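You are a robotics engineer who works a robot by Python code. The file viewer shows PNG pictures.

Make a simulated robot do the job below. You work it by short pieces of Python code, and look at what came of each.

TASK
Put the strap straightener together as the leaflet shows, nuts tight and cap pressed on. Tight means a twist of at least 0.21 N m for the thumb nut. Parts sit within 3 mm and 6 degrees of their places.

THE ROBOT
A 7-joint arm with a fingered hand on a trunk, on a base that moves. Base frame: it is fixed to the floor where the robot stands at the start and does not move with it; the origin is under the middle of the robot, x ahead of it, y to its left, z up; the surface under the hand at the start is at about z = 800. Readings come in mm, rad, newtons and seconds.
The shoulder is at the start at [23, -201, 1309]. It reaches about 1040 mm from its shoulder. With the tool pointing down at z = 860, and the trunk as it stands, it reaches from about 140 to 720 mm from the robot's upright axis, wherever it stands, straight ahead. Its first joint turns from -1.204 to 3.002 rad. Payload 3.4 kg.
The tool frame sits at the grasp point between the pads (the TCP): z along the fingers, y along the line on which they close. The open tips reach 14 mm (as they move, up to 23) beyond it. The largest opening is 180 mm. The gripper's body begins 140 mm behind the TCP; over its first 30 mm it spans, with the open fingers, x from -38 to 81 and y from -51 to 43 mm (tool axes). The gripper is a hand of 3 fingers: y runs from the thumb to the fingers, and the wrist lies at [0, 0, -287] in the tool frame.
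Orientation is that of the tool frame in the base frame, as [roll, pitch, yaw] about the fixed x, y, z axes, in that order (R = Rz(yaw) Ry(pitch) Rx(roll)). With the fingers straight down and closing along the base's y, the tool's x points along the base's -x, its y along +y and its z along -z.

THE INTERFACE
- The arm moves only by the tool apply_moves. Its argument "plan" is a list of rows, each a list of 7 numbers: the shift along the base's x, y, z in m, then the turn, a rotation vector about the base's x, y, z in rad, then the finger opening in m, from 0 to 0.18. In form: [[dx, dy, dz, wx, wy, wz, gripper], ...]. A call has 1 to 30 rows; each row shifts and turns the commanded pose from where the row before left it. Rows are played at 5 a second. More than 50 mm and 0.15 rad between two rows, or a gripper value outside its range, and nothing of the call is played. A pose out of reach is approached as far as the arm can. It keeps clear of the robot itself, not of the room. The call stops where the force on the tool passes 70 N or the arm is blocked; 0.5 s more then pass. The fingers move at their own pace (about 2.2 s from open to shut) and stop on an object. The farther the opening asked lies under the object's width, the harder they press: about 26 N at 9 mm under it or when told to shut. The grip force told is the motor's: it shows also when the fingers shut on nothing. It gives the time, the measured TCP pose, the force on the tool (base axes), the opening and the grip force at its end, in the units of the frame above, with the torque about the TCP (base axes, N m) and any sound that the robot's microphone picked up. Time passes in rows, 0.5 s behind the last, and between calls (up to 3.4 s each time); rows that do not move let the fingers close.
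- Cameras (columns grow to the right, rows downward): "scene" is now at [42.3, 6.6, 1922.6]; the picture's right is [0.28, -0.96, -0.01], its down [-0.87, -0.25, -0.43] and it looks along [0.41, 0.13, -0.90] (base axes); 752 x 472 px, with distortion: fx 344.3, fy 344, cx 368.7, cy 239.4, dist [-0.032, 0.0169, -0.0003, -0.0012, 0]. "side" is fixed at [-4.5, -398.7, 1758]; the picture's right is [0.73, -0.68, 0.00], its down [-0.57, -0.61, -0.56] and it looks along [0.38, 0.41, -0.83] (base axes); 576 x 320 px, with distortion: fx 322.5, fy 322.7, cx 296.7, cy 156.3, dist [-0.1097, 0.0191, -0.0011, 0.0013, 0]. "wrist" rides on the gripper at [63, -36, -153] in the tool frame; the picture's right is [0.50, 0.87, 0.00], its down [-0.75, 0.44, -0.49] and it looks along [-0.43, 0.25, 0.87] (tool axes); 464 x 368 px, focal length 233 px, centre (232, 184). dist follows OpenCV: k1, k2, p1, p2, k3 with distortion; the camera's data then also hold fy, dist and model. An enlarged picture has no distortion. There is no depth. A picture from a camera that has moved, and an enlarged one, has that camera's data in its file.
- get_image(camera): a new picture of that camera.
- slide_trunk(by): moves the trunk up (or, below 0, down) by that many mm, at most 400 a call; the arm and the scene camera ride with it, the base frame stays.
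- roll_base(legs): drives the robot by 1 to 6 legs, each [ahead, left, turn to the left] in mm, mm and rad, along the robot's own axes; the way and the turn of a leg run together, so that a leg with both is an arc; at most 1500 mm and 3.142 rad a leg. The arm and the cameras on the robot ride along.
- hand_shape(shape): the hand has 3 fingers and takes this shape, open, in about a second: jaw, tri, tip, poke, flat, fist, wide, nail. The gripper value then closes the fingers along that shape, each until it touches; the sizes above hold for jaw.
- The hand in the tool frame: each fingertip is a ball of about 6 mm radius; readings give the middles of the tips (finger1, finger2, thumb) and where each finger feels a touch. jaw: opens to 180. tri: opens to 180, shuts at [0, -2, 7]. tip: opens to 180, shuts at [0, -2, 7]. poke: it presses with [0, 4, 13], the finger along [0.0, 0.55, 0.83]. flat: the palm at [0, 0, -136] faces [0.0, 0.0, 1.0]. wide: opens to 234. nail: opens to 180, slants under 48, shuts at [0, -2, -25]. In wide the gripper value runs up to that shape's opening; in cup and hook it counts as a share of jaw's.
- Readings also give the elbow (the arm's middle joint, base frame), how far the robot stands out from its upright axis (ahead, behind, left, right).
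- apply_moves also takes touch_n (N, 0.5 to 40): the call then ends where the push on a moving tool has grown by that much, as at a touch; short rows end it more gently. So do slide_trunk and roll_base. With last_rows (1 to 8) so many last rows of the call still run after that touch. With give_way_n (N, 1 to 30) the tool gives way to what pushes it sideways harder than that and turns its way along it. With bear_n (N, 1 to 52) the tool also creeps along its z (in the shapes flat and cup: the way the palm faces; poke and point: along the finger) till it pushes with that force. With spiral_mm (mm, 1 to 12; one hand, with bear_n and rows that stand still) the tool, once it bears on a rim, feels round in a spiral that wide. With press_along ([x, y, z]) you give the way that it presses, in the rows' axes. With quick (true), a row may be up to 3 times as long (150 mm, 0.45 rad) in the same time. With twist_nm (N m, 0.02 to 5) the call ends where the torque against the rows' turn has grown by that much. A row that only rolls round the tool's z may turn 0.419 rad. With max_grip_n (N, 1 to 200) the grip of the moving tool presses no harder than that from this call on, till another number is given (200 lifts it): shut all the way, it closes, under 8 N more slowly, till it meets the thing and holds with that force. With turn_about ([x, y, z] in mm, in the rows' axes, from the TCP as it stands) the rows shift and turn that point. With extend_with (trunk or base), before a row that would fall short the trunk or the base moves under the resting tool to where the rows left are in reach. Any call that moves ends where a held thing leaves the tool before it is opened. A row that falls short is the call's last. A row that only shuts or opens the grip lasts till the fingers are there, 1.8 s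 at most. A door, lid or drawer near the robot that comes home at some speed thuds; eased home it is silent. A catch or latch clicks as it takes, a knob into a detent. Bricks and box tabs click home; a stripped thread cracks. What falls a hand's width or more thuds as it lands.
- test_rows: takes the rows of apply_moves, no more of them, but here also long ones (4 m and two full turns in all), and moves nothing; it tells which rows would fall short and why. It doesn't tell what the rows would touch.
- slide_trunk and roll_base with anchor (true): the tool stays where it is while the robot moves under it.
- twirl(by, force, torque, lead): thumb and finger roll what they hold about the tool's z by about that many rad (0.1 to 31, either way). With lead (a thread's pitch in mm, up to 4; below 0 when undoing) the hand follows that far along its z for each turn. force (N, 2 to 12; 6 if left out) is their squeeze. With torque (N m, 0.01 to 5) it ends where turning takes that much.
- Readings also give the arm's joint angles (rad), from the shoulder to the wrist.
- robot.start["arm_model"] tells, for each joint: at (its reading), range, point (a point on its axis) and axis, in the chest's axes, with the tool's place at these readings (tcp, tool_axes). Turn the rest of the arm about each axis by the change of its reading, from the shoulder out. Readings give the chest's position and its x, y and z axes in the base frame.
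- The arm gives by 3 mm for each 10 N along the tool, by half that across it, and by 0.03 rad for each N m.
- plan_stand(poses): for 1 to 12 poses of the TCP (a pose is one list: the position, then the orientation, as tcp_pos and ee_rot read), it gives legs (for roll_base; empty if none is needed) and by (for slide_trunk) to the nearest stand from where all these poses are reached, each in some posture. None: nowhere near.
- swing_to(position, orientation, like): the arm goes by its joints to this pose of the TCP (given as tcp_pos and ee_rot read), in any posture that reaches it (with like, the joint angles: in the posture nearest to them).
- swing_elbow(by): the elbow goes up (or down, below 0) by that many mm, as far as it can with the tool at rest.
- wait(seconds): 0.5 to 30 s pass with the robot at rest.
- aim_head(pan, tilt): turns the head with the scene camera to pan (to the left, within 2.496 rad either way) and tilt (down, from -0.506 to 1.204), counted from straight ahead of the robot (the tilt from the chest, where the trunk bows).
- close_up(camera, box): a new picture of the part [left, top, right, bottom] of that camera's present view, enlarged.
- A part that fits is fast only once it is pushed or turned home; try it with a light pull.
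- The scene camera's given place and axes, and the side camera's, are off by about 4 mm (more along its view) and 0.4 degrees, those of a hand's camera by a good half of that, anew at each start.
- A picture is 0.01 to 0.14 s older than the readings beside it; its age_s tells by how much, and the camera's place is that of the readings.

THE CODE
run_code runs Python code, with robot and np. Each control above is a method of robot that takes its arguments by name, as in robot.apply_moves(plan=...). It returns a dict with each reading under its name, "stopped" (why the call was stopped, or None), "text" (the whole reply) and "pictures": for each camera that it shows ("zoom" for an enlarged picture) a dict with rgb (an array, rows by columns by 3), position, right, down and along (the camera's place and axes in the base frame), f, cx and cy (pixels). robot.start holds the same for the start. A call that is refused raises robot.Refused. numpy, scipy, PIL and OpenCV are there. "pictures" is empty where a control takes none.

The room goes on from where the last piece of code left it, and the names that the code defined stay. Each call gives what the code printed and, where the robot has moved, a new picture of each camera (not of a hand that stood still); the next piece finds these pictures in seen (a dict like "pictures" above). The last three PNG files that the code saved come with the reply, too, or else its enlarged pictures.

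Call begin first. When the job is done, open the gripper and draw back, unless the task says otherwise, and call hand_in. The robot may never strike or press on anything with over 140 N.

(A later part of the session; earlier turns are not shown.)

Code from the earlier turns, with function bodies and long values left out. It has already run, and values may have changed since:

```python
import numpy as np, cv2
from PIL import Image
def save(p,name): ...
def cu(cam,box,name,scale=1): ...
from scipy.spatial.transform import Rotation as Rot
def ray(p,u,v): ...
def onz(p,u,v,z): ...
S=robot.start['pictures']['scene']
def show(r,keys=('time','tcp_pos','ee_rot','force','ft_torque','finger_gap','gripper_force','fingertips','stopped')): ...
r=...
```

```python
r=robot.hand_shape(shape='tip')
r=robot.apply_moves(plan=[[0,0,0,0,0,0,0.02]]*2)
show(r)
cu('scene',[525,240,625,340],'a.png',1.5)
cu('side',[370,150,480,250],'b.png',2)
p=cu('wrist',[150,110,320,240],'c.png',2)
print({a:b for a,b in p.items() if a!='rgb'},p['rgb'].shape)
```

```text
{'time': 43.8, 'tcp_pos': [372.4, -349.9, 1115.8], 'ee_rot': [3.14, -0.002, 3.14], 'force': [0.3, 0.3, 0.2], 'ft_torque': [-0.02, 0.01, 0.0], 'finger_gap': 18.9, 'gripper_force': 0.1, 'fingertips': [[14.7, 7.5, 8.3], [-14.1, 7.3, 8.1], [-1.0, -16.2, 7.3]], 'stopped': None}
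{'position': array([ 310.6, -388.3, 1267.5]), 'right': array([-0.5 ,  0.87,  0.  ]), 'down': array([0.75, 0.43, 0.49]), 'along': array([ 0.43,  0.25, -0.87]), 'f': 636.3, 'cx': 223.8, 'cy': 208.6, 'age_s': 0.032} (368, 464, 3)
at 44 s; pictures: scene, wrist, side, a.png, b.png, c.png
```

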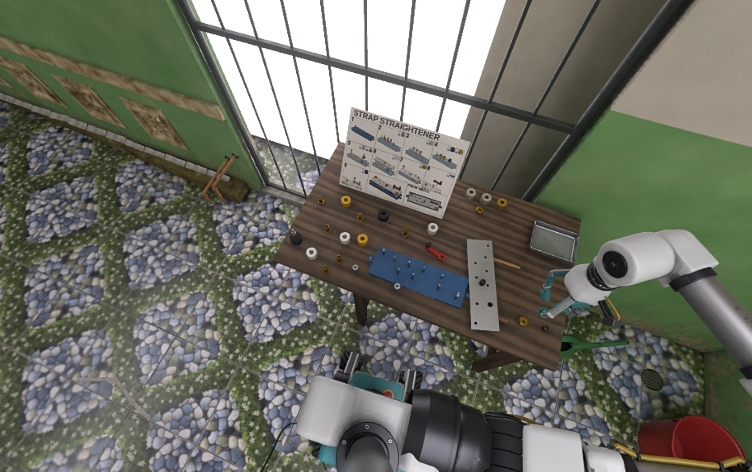

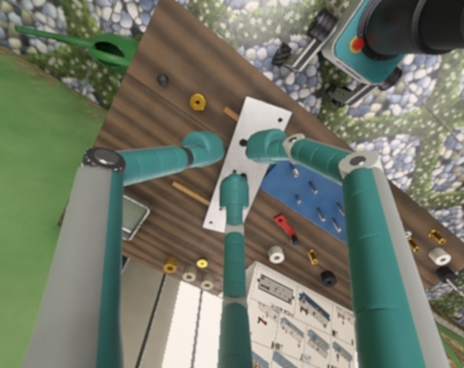

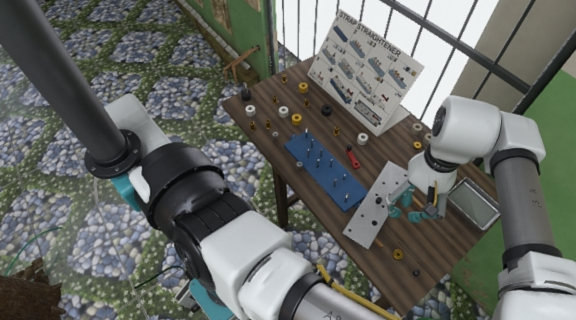

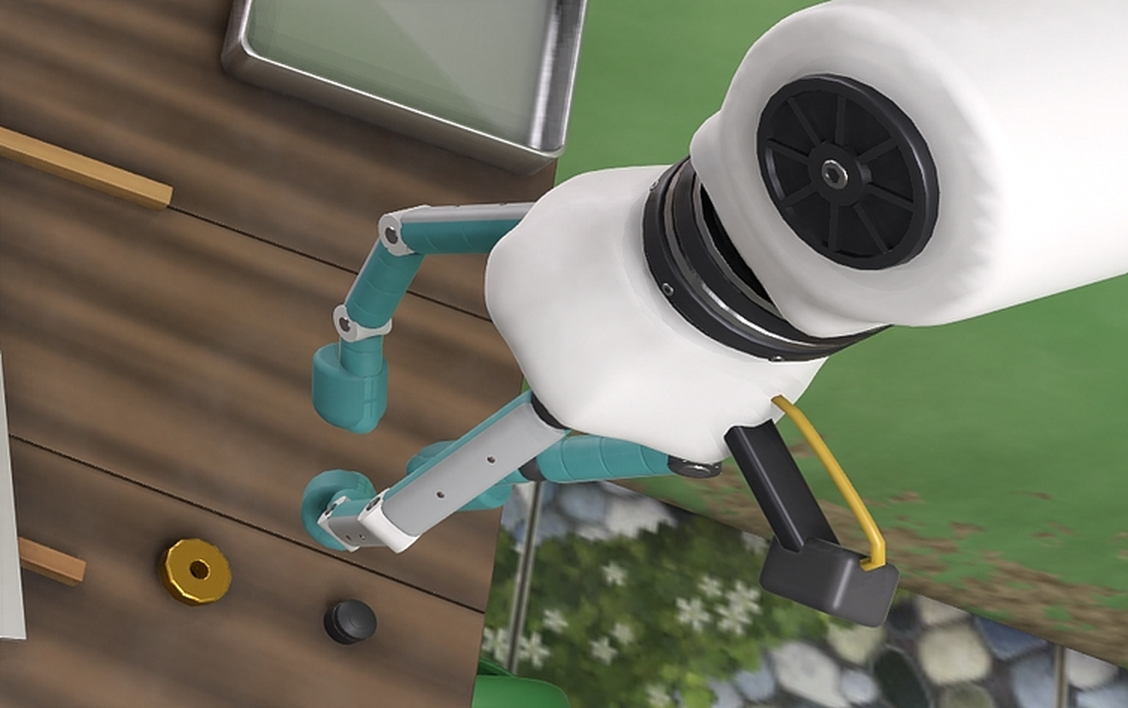

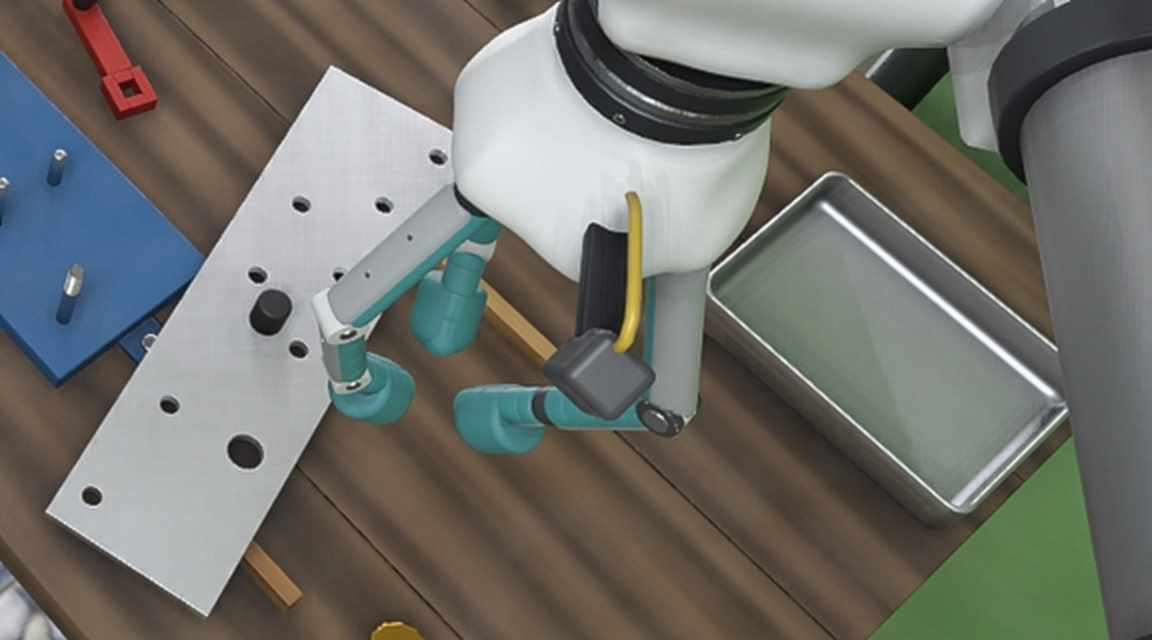

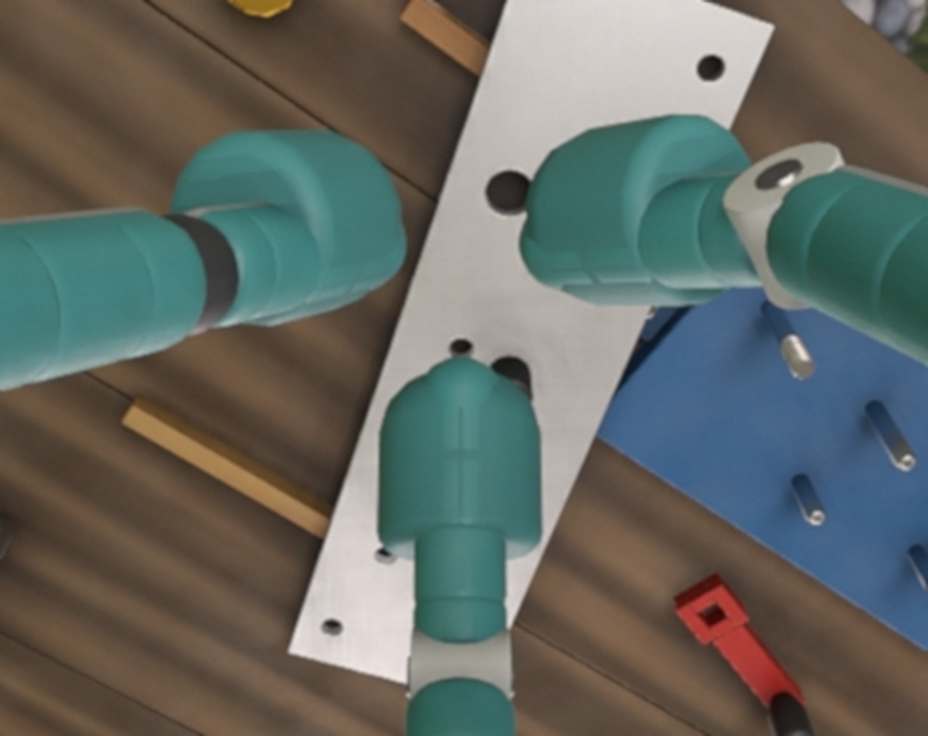

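```python
pts=[(662,384),(556,322),(400,275),(685,292),(665,141),(655,-49),(483,414),(407,22),(428,-176),(503,95)]
for yaw in [np.pi,np.pi-0.8,np.pi+0.8]:
    r=robot.plan_stand(poses=[[x,y,825,np.pi,0,yaw] for x,y in pts]+[[662,384,930,np.pi,0,yaw],[428,-176,950,np.pi,0,yaw]])
    print(yaw,r['text'])
pts=[(790,-203),(412,-400),(400,-459),(569,-76),(492,-250),(428,-176),(503,95)]
r=robot.plan_stand(poses=[[x,y,815,np.pi,0,np.pi] for x,y in pts]); print(r['text'])
pts=[(662,384),(685,292),(483,414),(790,-203),(412,-400),(400,-459),(407,22)]
r=robot.plan_stand(poses=[[x,y,815,np.pi,0,np.pi] for x,y in pts]); print(r['text'])
cu('scene',[290,320,520,470],'a.png',1.5)
```

```text
3.141592653589793 legs: [[225.0, 225.0, 0.0]]
by: 0.0
2.3415926535897933 legs: [[225.0, 225.0, 0.0]]
by: 0.0
3.941592653589793 legs: [[225.0, 225.0, 0.0]]
by: 0.0
legs: [[150.0, 0.0, 0.0]]
by: -100.0
legs: [[225.0, 150.0, 0.0]]
by: 0.0
at 44 s; pictures: scene, wrist, side, a.png
```

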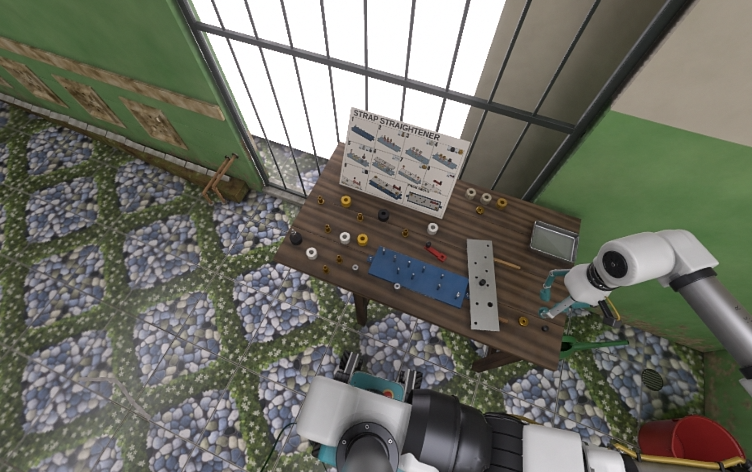

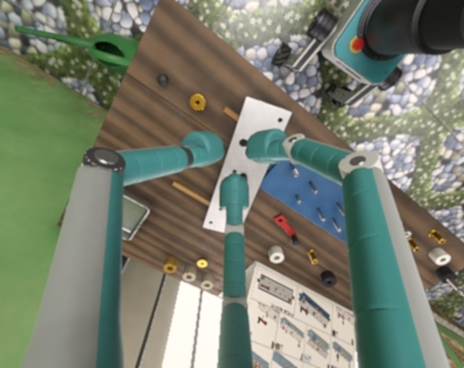

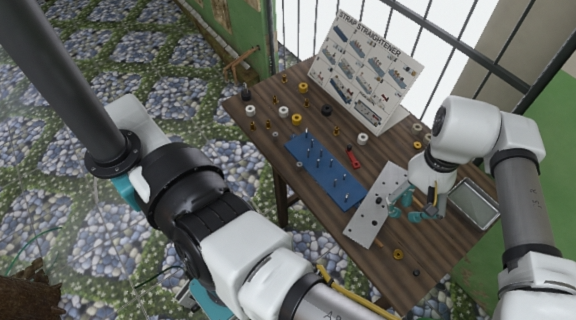

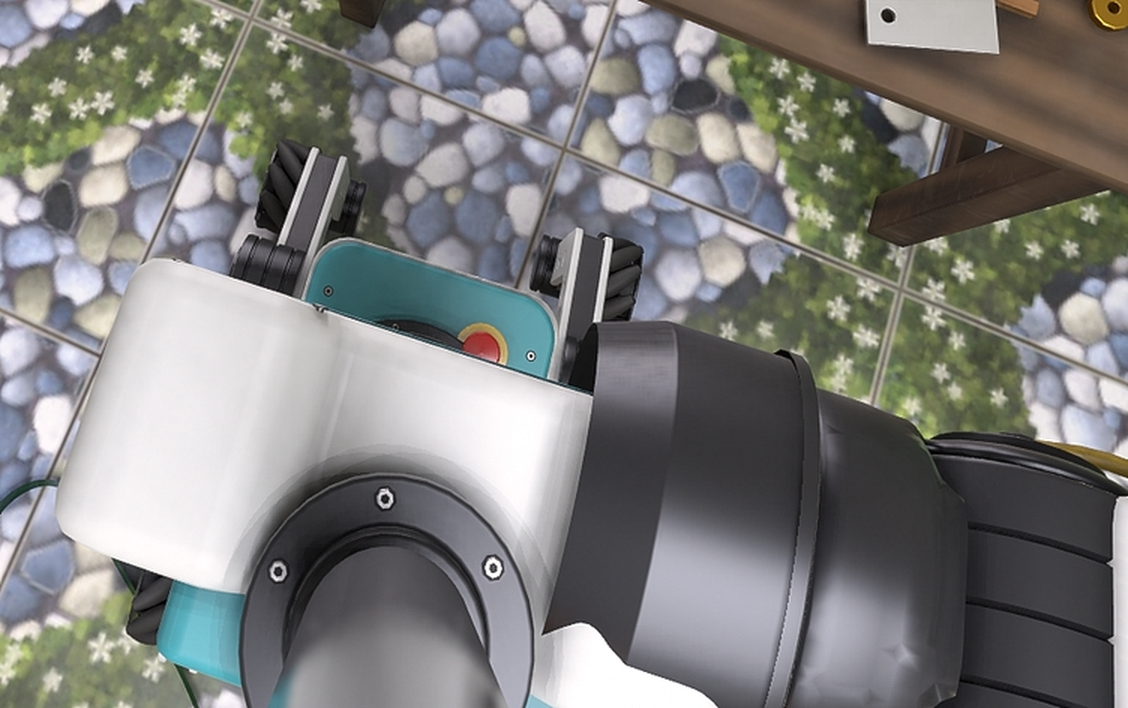

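```python
print('legL',onz(S,362,324,0),'legR',onz(S,474,368,0),'wheelL',onz(S,349,354,60),'wheelR',onz(S,418,372,60))
cu('scene',[320,280,420,360],'a.png',1.2)
cur=np.array([372.4,-349.9,1115.8])
for t in [(407,22,825),(503,95,860),(569,-76,815),(615,45,825),(545,186,825),(452,242,825),(665,141,825),(790,-203,815)]:
    d=(np.array(t)-cur)/1000
    print(t,robot.test_rows(plan=[[d[0],d[1],d[2],0,0,0,0.02]])['text'])
```

```text
legL [413.62 166.24   0.  ] legR [ 356.86 -468.81    0.  ] wheelL [234.47 180.87  60.  ] wheelR [ 248.81 -182.87   60.  ]
(407, 22, 825) would fall short: row 1 (row 1: joint 1, 2 at its end (1 is at the shoulder); short by 164.0 mm and 0.0 rad; another posture of the arm reaches the last pose; with extend_with the robot looks for a place from which the rows are in reach)
fingertips at the last pose, as now bent (base frame): [[393.0, 29.0, 816.0], [421.0, 29.0, 816.0], [407.0, 5.0, 817.0]]
(503, 95, 860) would fall short: row 1 (row 1: joint 1, 2 at its end (1 is at the shoulder); short by 224.0 mm and 0.0 rad; another posture of the arm reaches the last pose; with extend_with the robot looks for a place from which the rows are in reach)
fingertips at the last pose, as now bent (base frame): [[489.0, 102.0, 851.0], [517.0, 102.0, 851.0], [503.0, 78.0, 852.0]]
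(569, -76, 815) would fall short: row 1 (row 1: joint 1, 2 at its end (1 is at the shoulder); short by 145.0 mm and 0.0 rad; another posture of the arm reaches the last pose; with extend_with the robot looks for a place from which the rows are in reach)
fingertips at the last pose, as now bent (base frame): [[555.0, -69.0, 806.0], [583.0, -69.0, 806.0], [569.0, -93.0, 807.0]]
(615, 45, 825) would fall short: row 1 (row 1: joint 1, 2 at its end (1 is at the shoulder); short by 243.0 mm and 0.0 rad; another posture of the arm reaches the last pose; with extend_with the robot looks for a place from which the rows are in reach)
fingertips at the last pose, as now bent (base frame): [[601.0, 52.0, 816.0], [629.0, 52.0, 816.0], [615.0, 28.0, 817.0]]
(545, 186, 825) would fall short: row 1 (row 1: joint 1, 2 at its end (1 is at the shoulder); short by 329.0 mm and 0.0 rad; another posture of the arm reaches the last pose; with extend_with the robot looks for a place from which the rows are in reach)
fingertips at the last pose, as now bent (base frame): [[531.0, 193.0, 816.0], [559.0, 193.0, 816.0], [545.0, 169.0, 817.0]]
(452, 242, 825) would fall short: row 1 (row 1: joint 1, 2 at its end (1 is at the shoulder); short by 357.0 mm and 0.0 rad; another posture of the arm reaches the last pose; with extend_with the robot looks for a place from which the rows are in reach)
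fingertips at the last pose, as now bent (base frame): [[438.0, 249.0, 816.0], [466.0, 249.0, 816.0], [452.0, 225.0, 817.0]]
(665, 141, 825) would fall short: row 1 (row 1: joint 1, 2 at its end (1 is at the shoulder); short by 338.0 mm and 0.0 rad; another posture of the arm reaches the last pose; with extend_with the robot looks for a place from which the rows are in reach)
fingertips at the last pose, as now bent (base frame): [[651.0, 148.0, 816.0], [679.0, 148.0, 816.0], [665.0, 124.0, 817.0]]
(790, -203, 815) would fall short: row 1 (row 1: joint 1, 2 at its end (1 is at the shoulder); short by 222.0 mm and 0.0 rad; the last pose is in reach with the trunk moved by -250.0 mm; with extend_with the robot looks for a place from which the rows are in reach)
fingertips at the last pose, as now bent (base frame): [[776.0, -196.0, 806.0], [804.0, -196.0, 806.0], [790.0, -220.0, 807.0]]
at 44 s; pictures: scene, wrist, side, a.png
```

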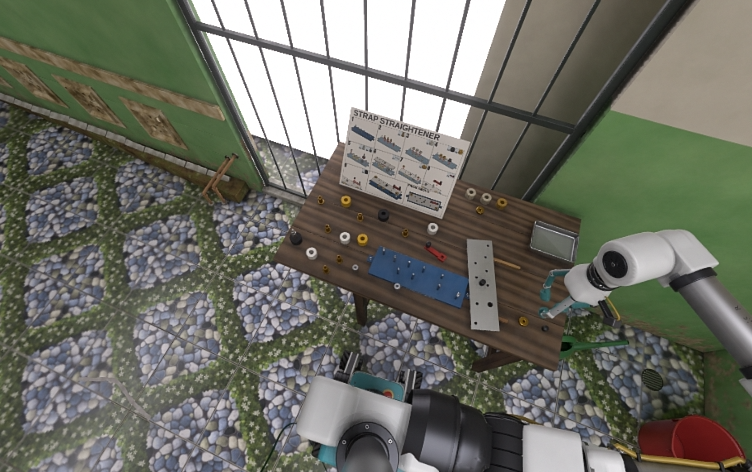

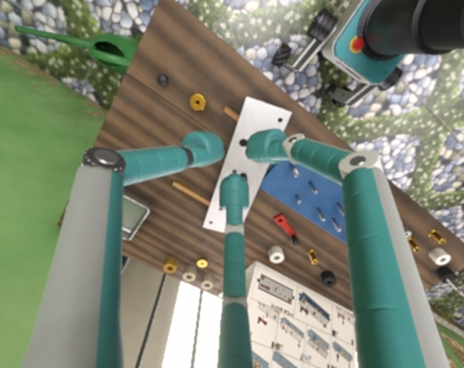

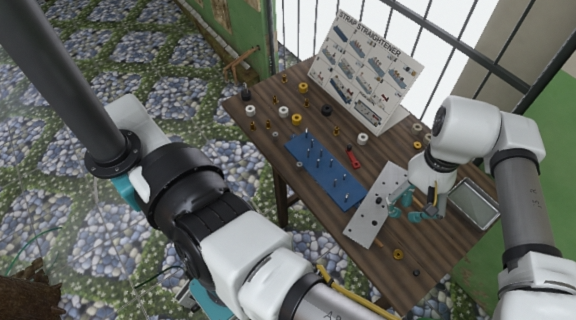

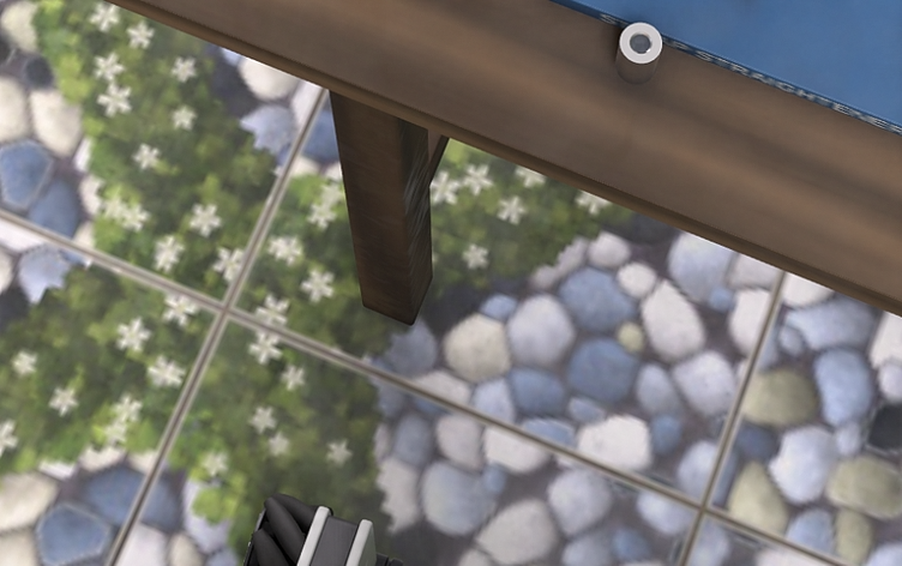

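```python
AM=robot.start['arm_model']
q0=np.array(AM['at']); JP=np.array(AM['point']); JA=np.array(AM['axis']); JA=JA/np.linalg.norm(JA,axis=1)[:,None]; JR=np.array(AM['range'])
T0p=np.array(AM['tcp']); T0R=np.array(AM['tool_axes']).T
def fk(q,full=False):
    R=np.eye(3); t=np.zeros(3); pts=[];axs=[]
    for i in range(7):
        pts.append(R@JP[i]+t); axs.append(R@JA[i])
        Ri=Rot.from_rotvec(JA[i]*(q[i]-q0[i])).as_matrix()
        t=t+R@(JP[i]-Ri@JP[i]); R=R@Ri
    if full: return R@T0p+t,R@T0R,np.array(pts),np.array(axs)
    return R@T0p+t,R@T0R
def Rdown(yaw): return Rot.from_euler('xyz',[np.pi,0,yaw]).as_matrix()
from scipy.optimize import least_squares
mid=JR.mean(1); half=(JR[:,1]-JR[:,0])/2
def ik(p,R,qi,w=3.0):
    def f(q):
        a,b=fk(q)
        return np.r_[a-p,200*Rot.from_matrix(b@R.T).as_rotvec(),w*((q-mid)/half)**3]
    s=least_squares(f,np.clip(qi,JR[:,0]+1e-3,JR[:,1]-1e-3),bounds=(JR[:,0],JR[:,1]),max_nfev=60)
    return s.x,np.linalg.norm(s.fun[:6])
print(fk(np.zeros(7),True)[2])
allp=dict(b1=(662,384),b2=(556,322),b6=(400,275),y1=(685,292),k=(665,141),w3=(655,-49),drv=(483,414),s2=(407,22),studR=(428,-176),studL=(503,95),n1=(790,-203),n2=(412,-400),cap=(400,-459),knob=(492,-250))
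def evalstand(bx,by,h,dz,yaw=np.pi):
    Rz=Rot.from_euler('z',h).as_matrix(); c=np.array([bx,by,0])+Rz@np.array([5.4,-7.1,1309.5+dz])
    out={}
    for n,(x,y) in allp.items():
        q,e=ik(Rz.T@(np.array([x,y,815])-c),Rz.T@Rdown(yaw),np.array([0.8,0.8,0,1.2,-1,1.2,1.5]))
        out[n]=(q,e)
    return out
for st in [(100,250,0,-150),(80,150,0.4,-150)]:
    print(st)
    for n,(q,e) in evalstand(*st).items(): print('  ',n,q,round(e,1))
```

```text
[[  17.8  -118.7     1.2 ]
 [  17.78 -193.6     1.7 ]
 [  17.97 -194.26 -113.72]
 [  50.48 -195.78 -383.07]
 [  18.58 -196.35 -496.87]
 [  18.95 -264.08 -737.97]
 [  19.03 -264.45 -792.98]]
(100, 250, 0, -150)
   b1 [ 1.58  0.04 -1.76  1.07 -1.47  1.41  2.59] 0.0
   b2 [ 1.65  0.26 -1.83  1.6  -1.49  1.33  2.89] 0.1
   b6 [ 0.89  0.37 -1.05  2.13 -2.    2.01  3.  ] 18.2
   y1 [ 1.59  0.24 -1.77  1.18 -1.48  1.39  2.51] 0.0
   k [ 1.58  0.6  -1.75  1.45 -1.53  1.4   2.41] 0.0
   w3 [ 1.53  0.98 -1.66  1.49 -1.58  1.44  2.08] 0.0
   drv [ 1.11  0.02 -1.21  1.62 -2.04  1.9   3.  ] 0.2
   s2 [ 1.35  1.25 -1.52  2.33 -1.72  1.5   2.65] 0.1
   studR [ 0.05  1.88 -0.46  2.05 -1.46  1.08  1.94] 0.0
   studL [ 1.53  0.92 -1.69  2.04 -1.65  1.45  2.69] 0.1
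   n1 [ 1.49  0.71 -1.6   0.54 -1.52  1.47  1.4 ] 0.0
   n2 [ 0.32  1.92 -0.93  1.53 -1.15  1.04  1.2 ] 0.0
   cap [ 0.28  1.9  -0.96  1.36 -1.04  1.05  1.01] 0.0
   knob [-0.23  1.85 -0.2   1.74 -1.34  1.11  1.68] 0.0
(80, 150, 0.4, -150)
   b1 [ 1.58  0.29 -1.77  1.08 -1.47  1.4   2.75] 0.0
   b2 [ 1.17  0.46 -1.15  1.61 -1.93  1.8   3.  ] 0.2
   b6 [ 0.69  0.47 -0.76  2.1  -2.09  2.01  3.  ] 46.5
   y1 [ 1.58  0.52 -1.76  1.25 -1.5   1.4   2.7 ] 0.0
   k [ 1.54  0.91 -1.69  1.59 -1.59  1.43  2.65] 0.0
   w3 [ 1.34  1.35 -1.45  1.73 -1.63  1.47  2.35] 0.0
   drv [ 0.98  0.13 -0.91  1.55 -2.23  2.01  3.  ] 8.4
   s2 [ 0.45  1.3  -0.58  2.48 -1.8   1.69  3.  ] 0.3
   studR [ 0.73  2.11 -1.25  2.31 -1.55  0.98  2.23] 0.1
   studL [ 1.41  1.13 -1.55  2.15 -1.7   1.5   2.99] 0.1
   n1 [ 1.4   1.27 -1.51  1.06 -1.56  1.46  1.76] 0.0
   n2 [ 0.67  2.33 -1.62  1.87 -1.06  0.76  1.27] 0.0
   cap [ 0.52  2.32 -1.7   1.76 -0.73  0.66  0.92] 0.0
   knob [ 0.66  2.1  -1.24  2.03 -1.37  0.96  1.92] 0.0
at 44 s; pictures: none, as the robot has not moved
```

```python
r=robot.roll_base(legs=[[0,240,0],[90,0,0]]); print(r['text'])
r=robot.slide_trunk(by=-130); print(r['text'])
r=robot.aim_head(pan=-0.45,tilt=1.15); print(r['text'])
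```

```text
time: 47.1
tcp_pos: [463.2, -98.9, 1117.1]
ee_rot: [-3.138, -0.003, -3.138]
force: [-0.2, -0.2, 0.1]
ft_torque: [0.03, 0.02, 0.0]
finger_gap: 18.8
gripper_force: 0.0
shape: tip
fingertips: [[14.8, 9.2, 7.5], [-14.5, 9.4, 7.3], [-1.0, -16.2, 7.3]]
joint angles: [-0.248, 1.932, 0.312, 2.047, -1.25, 1.447, 2.129]
elbow: [178.1, -312.1, 1444.0]
trunk travel left (down, up): [-415.0, 127.0]
robot x, y, heading: [86.9, 244.8, 0.004]
stands out: [458.0, 271.0, 251.0, 646.0]
chest position: [94.5, 241.8, 1308.6]
chest axes: [[0.9999, 0.0033, -0.0131], [-0.0033, 1.0, 0.0035], [0.0131, -0.0034, 0.9999]]
head pan, tilt: [0.286, 1.124]
time: 49.3
tcp_pos: [461.4, -103.4, 985.8]
ee_rot: [-3.141, -0.004, -3.142]
force: [-0.1, -0.9, 0.8]
ft_torque: [0.01, -0.01, -0.02]
finger_gap: 18.8
gripper_force: 0.1
shape: tip
fingertips: [[14.8, 9.2, 7.5], [-14.5, 9.4, 7.3], [-1.0, -16.2, 7.3]]
joint angles: [0.061, 2.101, -0.024, 2.115, -1.133, 1.269, 2.049]
elbow: [173.7, -285.9, 1368.7]
trunk travel left (down, up): [-285.0, 257.0]
robot x, y, heading: [87.0, 244.5, 0.004]
stands out: [455.0, 271.0, 251.0, 627.0]
chest position: [116.5, 239.6, 1178.1]
chest axes: [[0.9962, 0.0038, -0.0873], [-0.0033, 1.0, 0.0061], [0.0873, -0.0058, 0.9962]]
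head pan, tilt: [0.286, 1.124]
time: 50.8
tcp_pos: [461.3, -101.7, 985.0]
ee_rot: [-3.141, -0.006, -3.14]
force: [0.3, -0.2, 1.3]
ft_torque: [-0.03, -0.01, -0.02]
finger_gap: 18.8
gripper_force: 0.0
shape: tip
fingertips: [[14.8, 9.2, 7.5], [-14.5, 9.4, 7.3], [-1.0, -16.2, 7.3]]
joint angles: [0.056, 2.101, -0.023, 2.115, -1.133, 1.267, 2.049]
elbow: [172.4, -287.8, 1369.6]
trunk travel left (down, up): [-285.0, 257.0]
robot x, y, heading: [86.9, 244.8, 0.004]
stands out: [456.0, 271.0, 251.0, 626.0]
chest position: [116.0, 240.1, 1178.7]
chest axes: [[0.9961, 0.0038, -0.0876], [-0.0033, 1.0, 0.0055], [0.0876, -0.0052, 0.9961]]
head pan, tilt: [-0.449, 1.148]
at 51 s; pictures: scene, wrist, side
```

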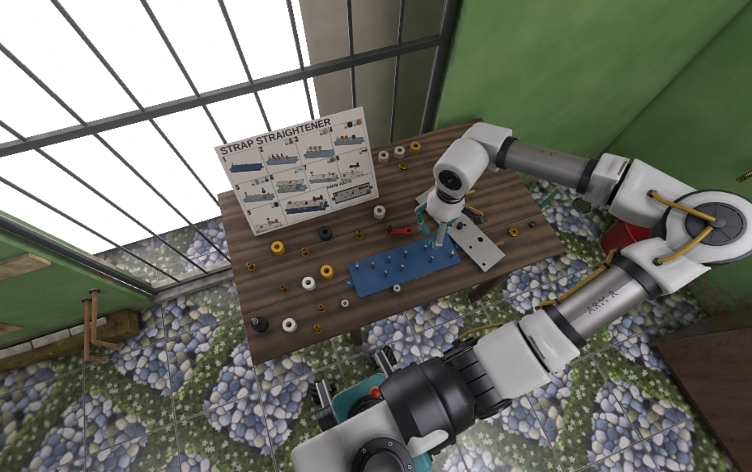

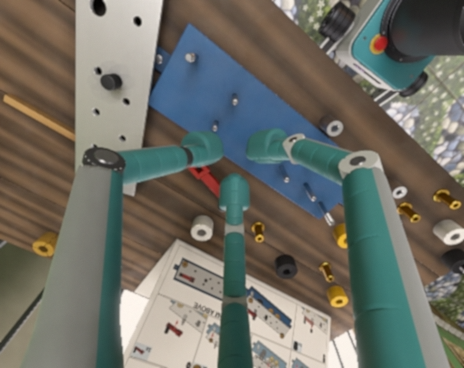

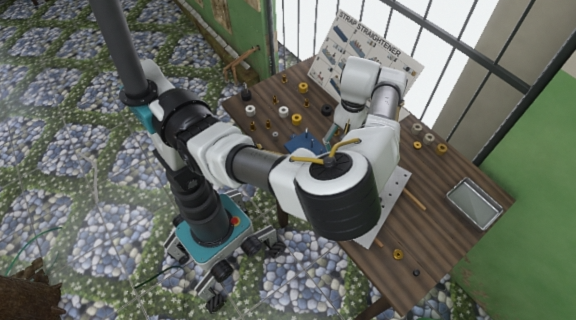

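```python
import copy
S2=seen['scene']
for n,a,b in [('leafTL',(352,108),(215,147)),('leafTR',(469,142),(362,107)),('leafBL',(339,184),(254,236)),('leafBR',(442,218),(377,201))]:
    def tri(rays):
        A=np.zeros((3,3));B=np.zeros(3)
        for o,d in rays:
            M=np.eye(3)-np.outer(d,d);A+=M;B+=M@o
        x=np.linalg.solve(A,B)
        return x,[np.linalg.norm(np.cross(x-o,d)) for o,d in rays]
    print(n,tri([ray(S,*a),ray(S2,*b)]))
r=robot.swing_elbow(by=-150); print(r['text'])
```

```text
leafTL (array([ 911.29,  327.13, 1051.91]), [np.float64(1.8763616925257172), np.float64(1.8763616925252335)])
leafTR (array([ 858.02,  -83.71, 1065.18]), [np.float64(0.3107976585174749), np.float64(0.31079765851730184)])
leafBL (array([769.31, 350.74, 780.47]), [np.float64(0.7028046849824938), np.float64(0.7028046849824816)])
leafBR (array([727.51, -71.76, 771.13]), [np.float64(7.744056475719284), np.float64(7.744056475718979)])
time: 52.7
tcp_pos: [462.4, -103.3, 985.4]
ee_rot: [-3.141, -0.004, -3.142]
force: [-0.6, 0.4, 1.4]
ft_torque: [0.0, 0.01, 0.02]
finger_gap: 18.8
gripper_force: 0.1
shape: tip
fingertips: [[14.8, 9.2, 7.5], [-14.5, 9.4, 7.3], [-1.0, -16.2, 7.3]]
joint angles: [-0.429, 1.721, 0.744, 2.1, -1.353, 1.695, 2.203]
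elbow: [197.1, -330.7, 1223.9]
trunk travel left (down, up): [-285.0, 257.0]
robot x, y, heading: [86.8, 244.9, 0.004]
stands out: [463.0, 271.0, 251.0, 662.0]
chest position: [118.8, 239.4, 1171.0]
chest axes: [[0.9955, 0.0038, -0.0952], [-0.0032, 1.0, 0.0058], [0.0952, -0.0055, 0.9954]]
head pan, tilt: [-0.45, 1.148]
at 53 s; pictures: scene, wrist, side
```

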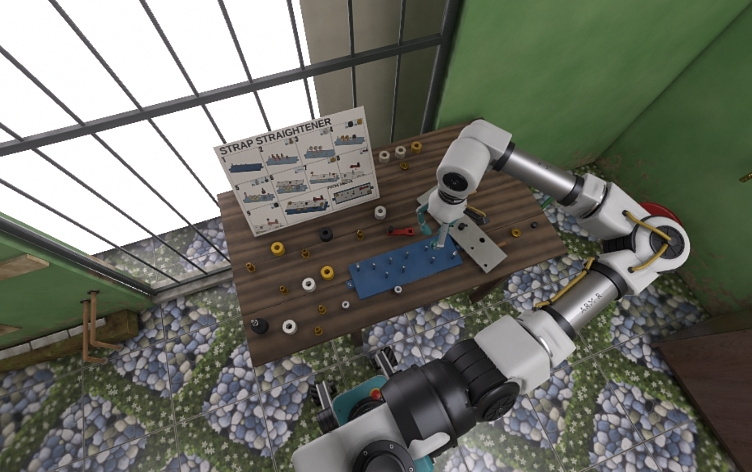

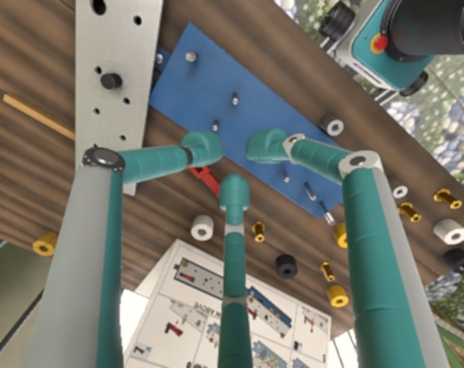

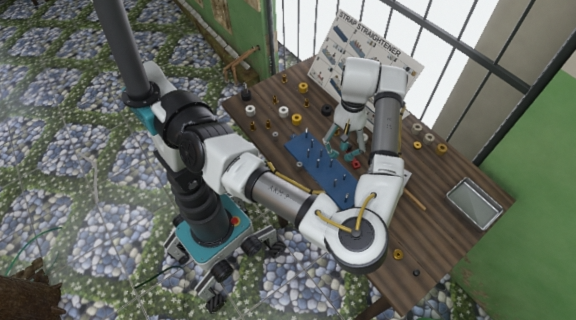

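```python
def chest(r):
    return np.array(r['chest position']),np.array(r['chest axes']).T
c,Rc=chest(r)
tp=np.array([480,-20,1010.]); yaw=np.pi+0.52
q,e=ik(Rc.T@(tp-c),Rc.T@Rdown(yaw),np.array([1.4,1.0,-1.5,2.0,-1.6,1.4,2.2])); print(q,e, Rc@fk(q,True)[2][3]+c)
r=robot.swing_to(position=list(tp),orientation=[np.pi,0,yaw-2*np.pi],like=[float(x) for x in q]); print(r['text'])
```

```text
[ 2.08  1.24 -1.69  2.09 -1.32  1.74  1.91] 0.02887766365584843 [ 280.44 -307.99 1228.09]
time: 58.4
tcp_pos: [481.5, -20.3, 1009.5]
ee_rot: [3.134, 0.001, -2.622]
force: [0.1, -0.5, -0.6]
ft_torque: [0.01, -0.01, -0.01]
finger_gap: 18.8
gripper_force: 0.0
shape: tip
fingertips: [[14.8, 9.2, 7.5], [-14.5, 9.4, 7.3], [-1.0, -16.2, 7.3]]
joint angles: [-0.401, 2.012, 0.731, 2.105, -1.154, 1.52, 1.838]
elbow: [256.0, -292.0, 1305.1]
trunk travel left (down, up): [-278.0, 264.0]
robot x, y, heading: [86.9, 244.8, 0.004]
stands out: [488.0, 271.0, 251.0, 630.0]
chest position: [124.0, 240.8, 1157.5]
chest axes: [[0.9938, 0.0038, -0.1109], [-0.0033, 1.0, 0.0051], [0.1109, -0.0047, 0.9938]]
head pan, tilt: [-0.45, 1.148]
at 58 s; pictures: scene, wrist, side
```

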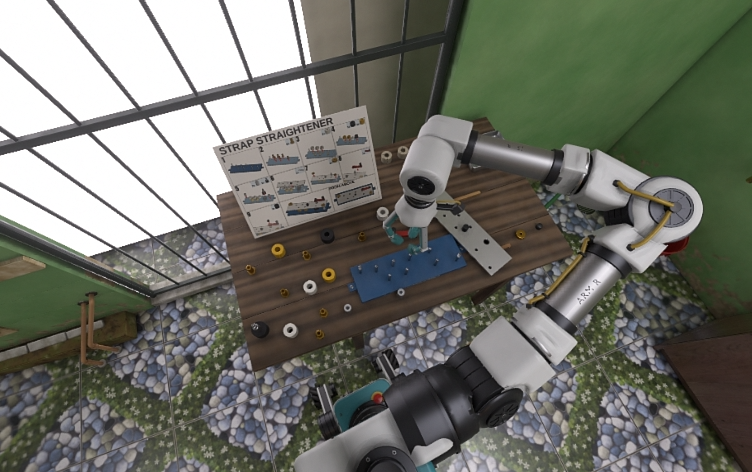

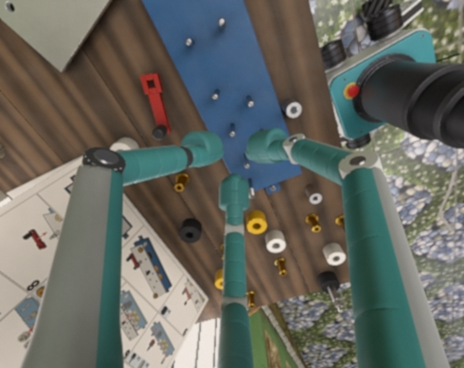

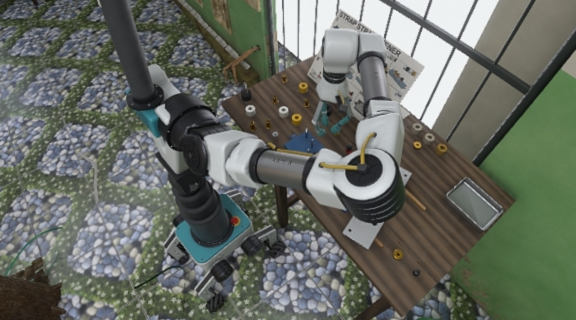

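```python
c,Rc=chest(r)
tp=np.array([540,180,980.]); yaw=np.pi+0.52
for qi in ([1.4,0.6,-1.5,1.8,-1.6,1.4,2.2],):
    q,e=ik(Rc.T@(tp-c),Rc.T@Rdown(yaw),np.array(qi)); print(q,e, Rc@fk(q,True)[2][3]+c)
d=(tp-np.array(r['tcp_pos']))/1000
print(robot.test_rows(plan=[[d[0],d[1],d[2],0,0,0,0.02]])['text'])
try:
    r=robot.swing_to(position=list(tp),orientation=[np.pi,0,yaw-2*np.pi],like=[float(x) for x in q]); print(r['text'])
except robot.Refused as ex: print(ex)
```

```text
[ 2.11  0.66 -1.81  1.9  -1.24  1.5   2.24] 0.020286599194332223 [ 440.53 -162.74 1283.23]
every row is in reach
fingertips at the last pose, as now bent (base frame): [[522.0, 181.0, 972.0], [546.0, 195.0, 972.0], [546.0, 166.0, 973.0]]
time: 64.3
tcp_pos: [540.1, 180.1, 980.6]
ee_rot: [3.138, 0.001, -2.62]
force: [0.3, 0.5, 0.0]
ft_torque: [-0.01, 0.02, 0.02]
finger_gap: 18.8
gripper_force: 0.1
shape: tip
fingertips: [[14.8, 9.2, 7.5], [-14.5, 9.4, 7.3], [-1.0, -16.2, 7.3]]
joint angles: [-0.73, 2.585, 0.949, 1.913, -1.03, 1.237, 2.119]
elbow: [405.5, -130.6, 1371.6]
trunk travel left (down, up): [-263.0, 279.0]
robot x, y, heading: [86.9, 244.8, 0.004]
stands out: [564.0, 271.0, 251.0, 468.0]
chest position: [124.5, 241.3, 1156.4]
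chest axes: [[0.9938, 0.0036, -0.1112], [-0.0033, 1.0, 0.0036], [0.1112, -0.0032, 0.9938]]
head pan, tilt: [-0.45, 1.148]
at 64 s; pictures: scene, wrist, side
```

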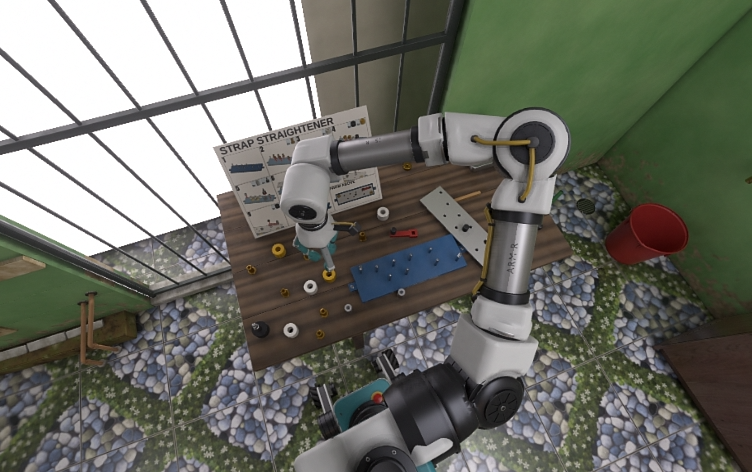

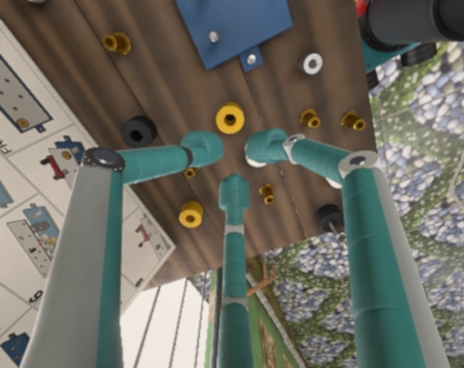

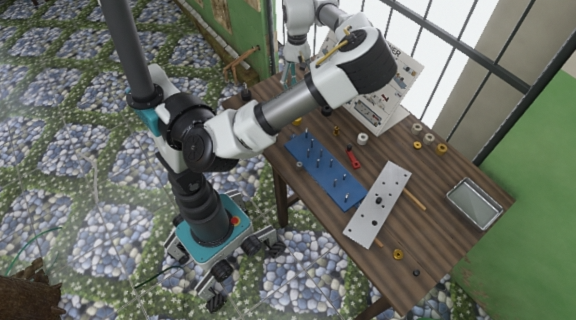

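```python
class St: pass
st=St(); st.p=np.array([540,180,980.]); st.R=Rdown(np.pi+0.52); st.g=0.02; st.r=r
def rows_to(p=None,R=None,g=None,step=40,astep=0.13,p0=None,R0=None):
    p0=st.p if p0 is None else p0; R0=st.R if R0 is None else R0
    p=p0 if p is None else np.array(p,float); R=R0 if R is None else R; g=st.g if g is None else g
    d=p-p0; w=Rot.from_matrix(R@R0.T).as_rotvec()
    n=max(1,int(np.ceil(np.linalg.norm(d)/step-1e-9)),int(np.ceil(np.linalg.norm(w)/astep-1e-9)))
    return [[float(x) for x in list(d/n/1000)+list(w/n)+[g]]]*n,p,R,g
def meas(r): return np.array(r['tcp_pos']),Rot.from_euler('xyz',r['ee_rot']).as_matrix()
def brief(r,tag=''):
    p,R=meas(r)
    print(tag,'t',r['time'],'cmd',st.p,'meas-cmd',p-st.p,'dR(mrad)',1000*Rot.from_matrix(R@st.R.T).as_rotvec(),'F',r.get('mean force',r['force']),'gap',r['finger_gap'],'gf',r['gripper_force'],'STOP:'+str(r['stopped']) if r['stopped'] else '')
def go(p=None,R=None,g=None,step=40,astep=0.13,hold=0,quiet=False,**kw):
    rows,p,R,g=rows_to(p,R,g,step,astep)
    rows=rows+[[0,0,0,0,0,0,g]]*hold
    for i in range(0,len(rows),30):
        r=robot.apply_moves(plan=rows[i:i+30],**kw)
        if r['stopped']: break
    st.r=r; st.g=g
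    if r['stopped']:
        st.p,_=meas(r); st.R=R if np.linalg.norm(Rot.from_matrix(meas(r)[1]@R.T).as_rotvec())<0.02 else meas(r)[1]
    else: st.p=p; st.R=R
    if not quiet or r['stopped']: brief(r)
    return r
r=go([450,-130,940],Rdown(np.pi+0.52)); print(r['text'])
```

```text
t 66.6 cmd [ 450. -130.  940.] meas-cmd [ 0.4  0.8 -2.5] dR(mrad) [7.21 0.68 2.6 ] F [-0.5, 0.5, 0.6] gap 18.8 gf 0.0 
time: 66.6
tcp_pos: [450.4, -129.2, 937.5]
ee_rot: [3.135, 0.003, -2.619]
force: [-0.5, 0.5, 0.6]
ft_torque: [0.0, 0.02, 0.02]
finger_gap: 18.8
gripper_force: 0.0
shape: tip
fingertips: [[14.8, 9.2, 7.5], [-14.5, 9.4, 7.3], [-1.0, -16.2, 7.3]]
joint angles: [-0.48, 1.567, 0.789, 2.126, -1.464, 1.745, 1.614]
elbow: [173.6, -340.4, 1165.4]
joints allow a turn about the tool's z of: [1.396, -4.538]
trunk travel left (down, up): [-264.0, 279.0]
robot x, y, heading: [86.8, 244.9, 0.004]
stands out: [447.0, 271.0, 251.0, 664.0]
chest position: [122.1, 239.0, 1160.0]
chest axes: [[0.9942, 0.004, -0.1074], [-0.0034, 1.0, 0.0063], [0.1075, -0.0059, 0.9942]]
head pan, tilt: [-0.45, 1.148]
at 67 s; pictures: scene, wrist, side
```

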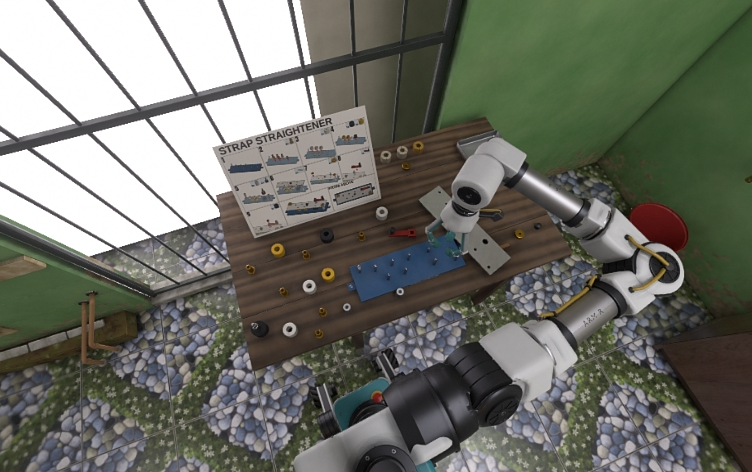

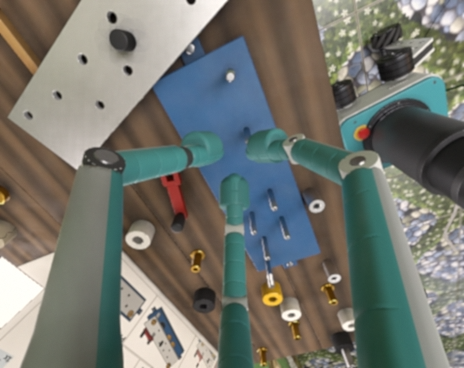

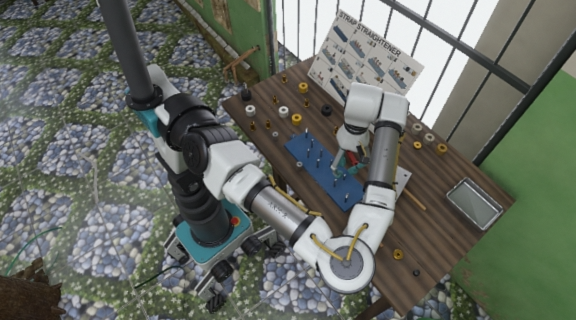

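```python
c,Rc=chest(r); qn=np.array(r['joint angles'])
tp=np.array([470,-90,960.]); yaw=np.pi+0.52
q,e=ik(Rc.T@(tp-c),Rc.T@Rdown(yaw),np.array([1.6,1.4,-1.3,2.1,-1.5,1.7,1.6]),w=0.3); print(q,e, Rc@fk(q,True)[2][3]+c)
for s in np.linspace(0,1,6): print(Rc@fk(qn+(q-qn)*s)[0]+c)
try:
    r=robot.swing_to(position=list(tp),orientation=[np.pi,0,yaw-2*np.pi],like=[float(x) for x in q]); print(r['text']); st.p=tp
except robot.Refused as ex: print(ex)
```

```text
[ 1.82  1.45 -1.48  2.1  -1.43  1.77  1.72] 0.00035969817760475885 [ 218.77 -332.44 1172.69]
[ 448.86 -122.51  941.35]
[ 449.16 -118.24  940.45]
[ 452.91 -108.05  940.28]
[458.95 -96.35 943.  ]
[465.3 -88.7 949.6]
[470.   -90.04 960.02]
time: 71.8
tcp_pos: [470.1, -88.7, 960.7]
ee_rot: [3.139, 0.001, -2.619]
force: [-0.3, -0.2, 0.2]
ft_torque: [0.0, 0.01, 0.01]
finger_gap: 18.8
gripper_force: 0.1
shape: tip
fingertips: [[14.8, 9.2, 7.5], [-14.5, 9.4, 7.3], [-1.0, -16.2, 7.3]]
joint angles: [-0.471, 1.744, 0.771, 2.115, -1.356, 1.651, 1.712]
elbow: [209.0, -328.4, 1218.6]
trunk travel left (down, up): [-264.0, 279.0]
robot x, y, heading: [86.9, 244.8, 0.004]
stands out: [470.0, 271.0, 251.0, 660.0]
chest position: [123.4, 239.8, 1156.1]
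chest axes: [[0.9937, 0.0039, -0.1116], [-0.0033, 1.0, 0.0056], [0.1116, -0.0052, 0.9937]]
head pan, tilt: [-0.45, 1.148]
at 72 s; pictures: scene, wrist, side
```

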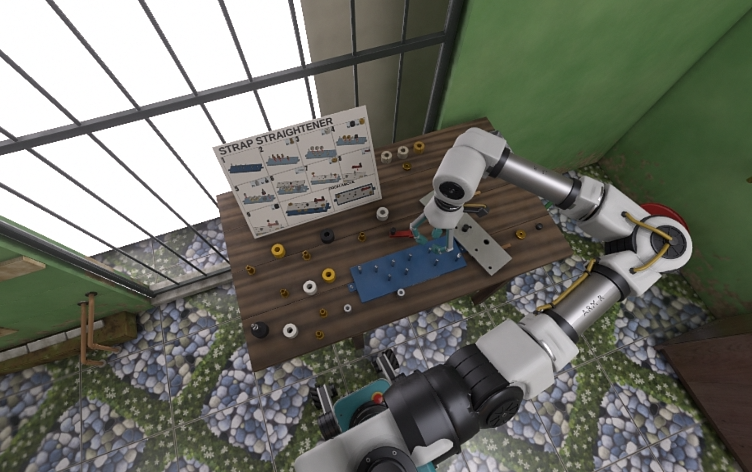

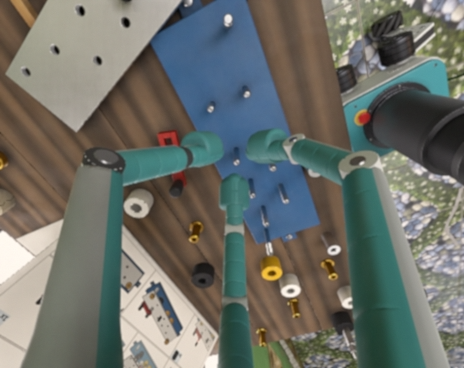

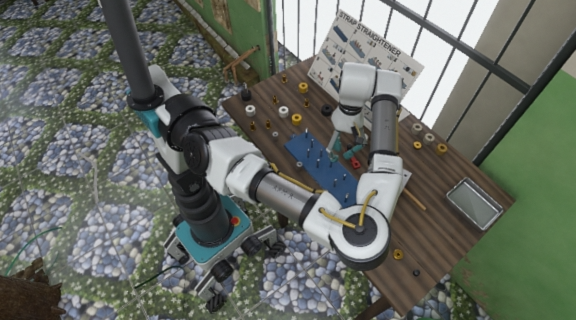

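```python
for n,(x,y) in allp.items():
    for yw in (np.pi+0.52,):
        rows,_,_,_=rows_to([x,y,900],Rdown(yw),step=5000,astep=7)
        t=robot.test_rows(plan=rows+[[0,0,-0.1,0,0,0,0.02]])['text']
        print(n,t.split('\n')[0])
```

```text
b1 would fall short: row 1, 2 (row 1: joint 1, 2 at its end (1 is at the shoulder); short by 204.0 mm and 0.0 rad; another posture of the arm reaches the last pose; with extend_with the robot looks for a place from which the rows are in reach)
b2 would fall short: row 1, 2 (row 1: joint 1, 2 at its end (1 is at the shoulder); short by 117.0 mm and 0.0 rad; another posture of the arm reaches the last pose; with extend_with the robot looks for a place from which the rows are in reach)
b6 would fall short: row 1, 2 (row 1: joint 1, 2 at its end (1 is at the shoulder); short by 68.0 mm and 0.0 rad; another posture of the arm reaches the last pose; with extend_with the robot looks for a place from which the rows are in reach)
y1 would fall short: row 1, 2 (row 1: joint 1, 2 at its end (1 is at the shoulder); short by 129.0 mm and 0.0 rad; another posture of the arm reaches the last pose; with extend_with the robot looks for a place from which the rows are in reach)
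k would fall short: row 2 (row 2: joint 1, 2 at its end (1 is at the shoulder); short by 49.0 mm and 0.0 rad; another posture of the arm reaches the last pose; with extend_with the robot looks for a place from which the rows are in reach)
w3 every row is in reach
drv would fall short: row 1, 2 (row 1: joint 1, 2 at its end (1 is at the shoulder); short by 199.0 mm and 0.0 rad; another posture of the arm reaches the last pose; with extend_with the robot looks for a place from which the rows are in reach)
s2 every row is in reach
studR every row is in reach
studL every row is in reach
n1 every row is in reach
n2 every row is in reach
cap every row is in reach
knob every row is in reach
at 72 s; pictures: scene, wrist, side
```

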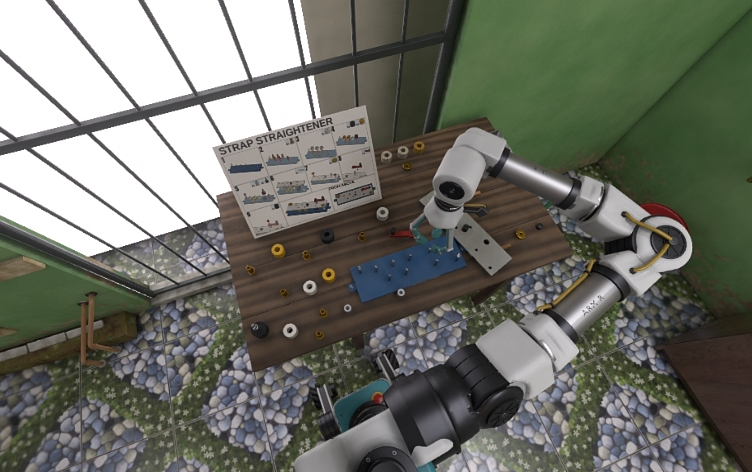

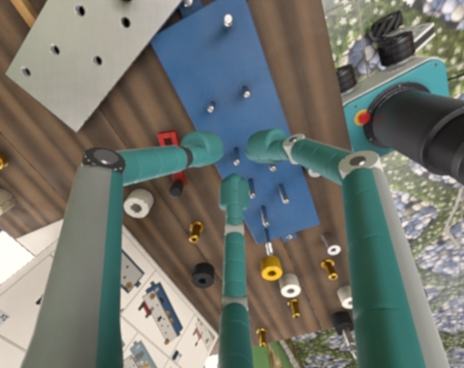

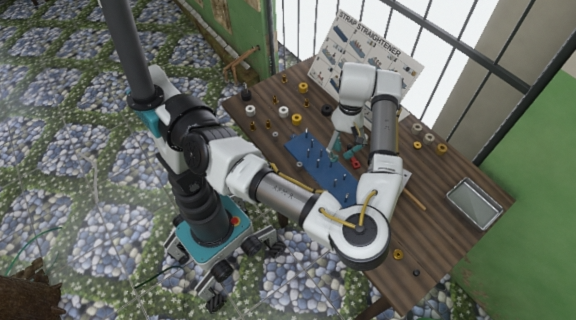

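```python
c,Rc=chest(r); qn=np.array(r['joint angles'])
tp=np.array([500,340,970.]); yaw=np.pi+0.8
q,e=ik(Rc.T@(tp-c),Rc.T@Rdown(yaw),np.array([1.6,0.4,-1.3,1.8,-1.5,1.7,2.2]),w=1); print(q,e, Rc@fk(q,True)[2][3]+c)
for s in np.linspace(0,1,6): print(Rc@fk(qn+(q-qn)*s)[0]+c)
try:
    r=robot.swing_to(position=list(tp),orientation=[np.pi,0,yaw-2*np.pi],like=[float(x) for x in q]); print(r['text']); st.p=tp; st.R=Rdown(yaw)
except robot.Refused as ex: print(ex)
```

```text
[ 2.11  0.24 -1.79  1.76 -1.17  1.39  2.21] 0.0021788078709625834 [ 491.24  -13.65 1307.67]
[468.08 -83.74 963.59]
[479.96 -63.22 939.06]
[519.03  57.66 941.1 ]
[525.05 219.26 984.77]
[ 485.93  335.27 1000.07]
[499.97 340.   970.01]
time: 78.2
tcp_pos: [500.7, 339.0, 970.5]
ee_rot: [3.141, -0.003, -2.338]
force: [0.2, -0.1, -0.9]
ft_torque: [-0.03, 0.0, -0.01]
finger_gap: 18.8
gripper_force: 0.0
shape: tip
fingertips: [[14.8, 9.2, 7.5], [-14.5, 9.4, 7.3], [-1.0, -16.2, 7.3]]
joint angles: [2.115, 0.234, -1.778, 1.761, -1.173, 1.405, 2.222]
elbow: [490.8, -11.5, 1306.8]
trunk travel left (down, up): [-262.0, 280.0]
robot x, y, heading: [87.0, 244.8, 0.004]
stands out: [521.0, 271.0, 251.0, 324.0]
chest position: [125.0, 244.3, 1154.6]
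chest axes: [[0.9934, 0.0035, -0.1147], [-0.0033, 1.0, 0.002], [0.1147, -0.0016, 0.9934]]
head pan, tilt: [-0.45, 1.148]
at 78 s; pictures: scene, wrist, side
```

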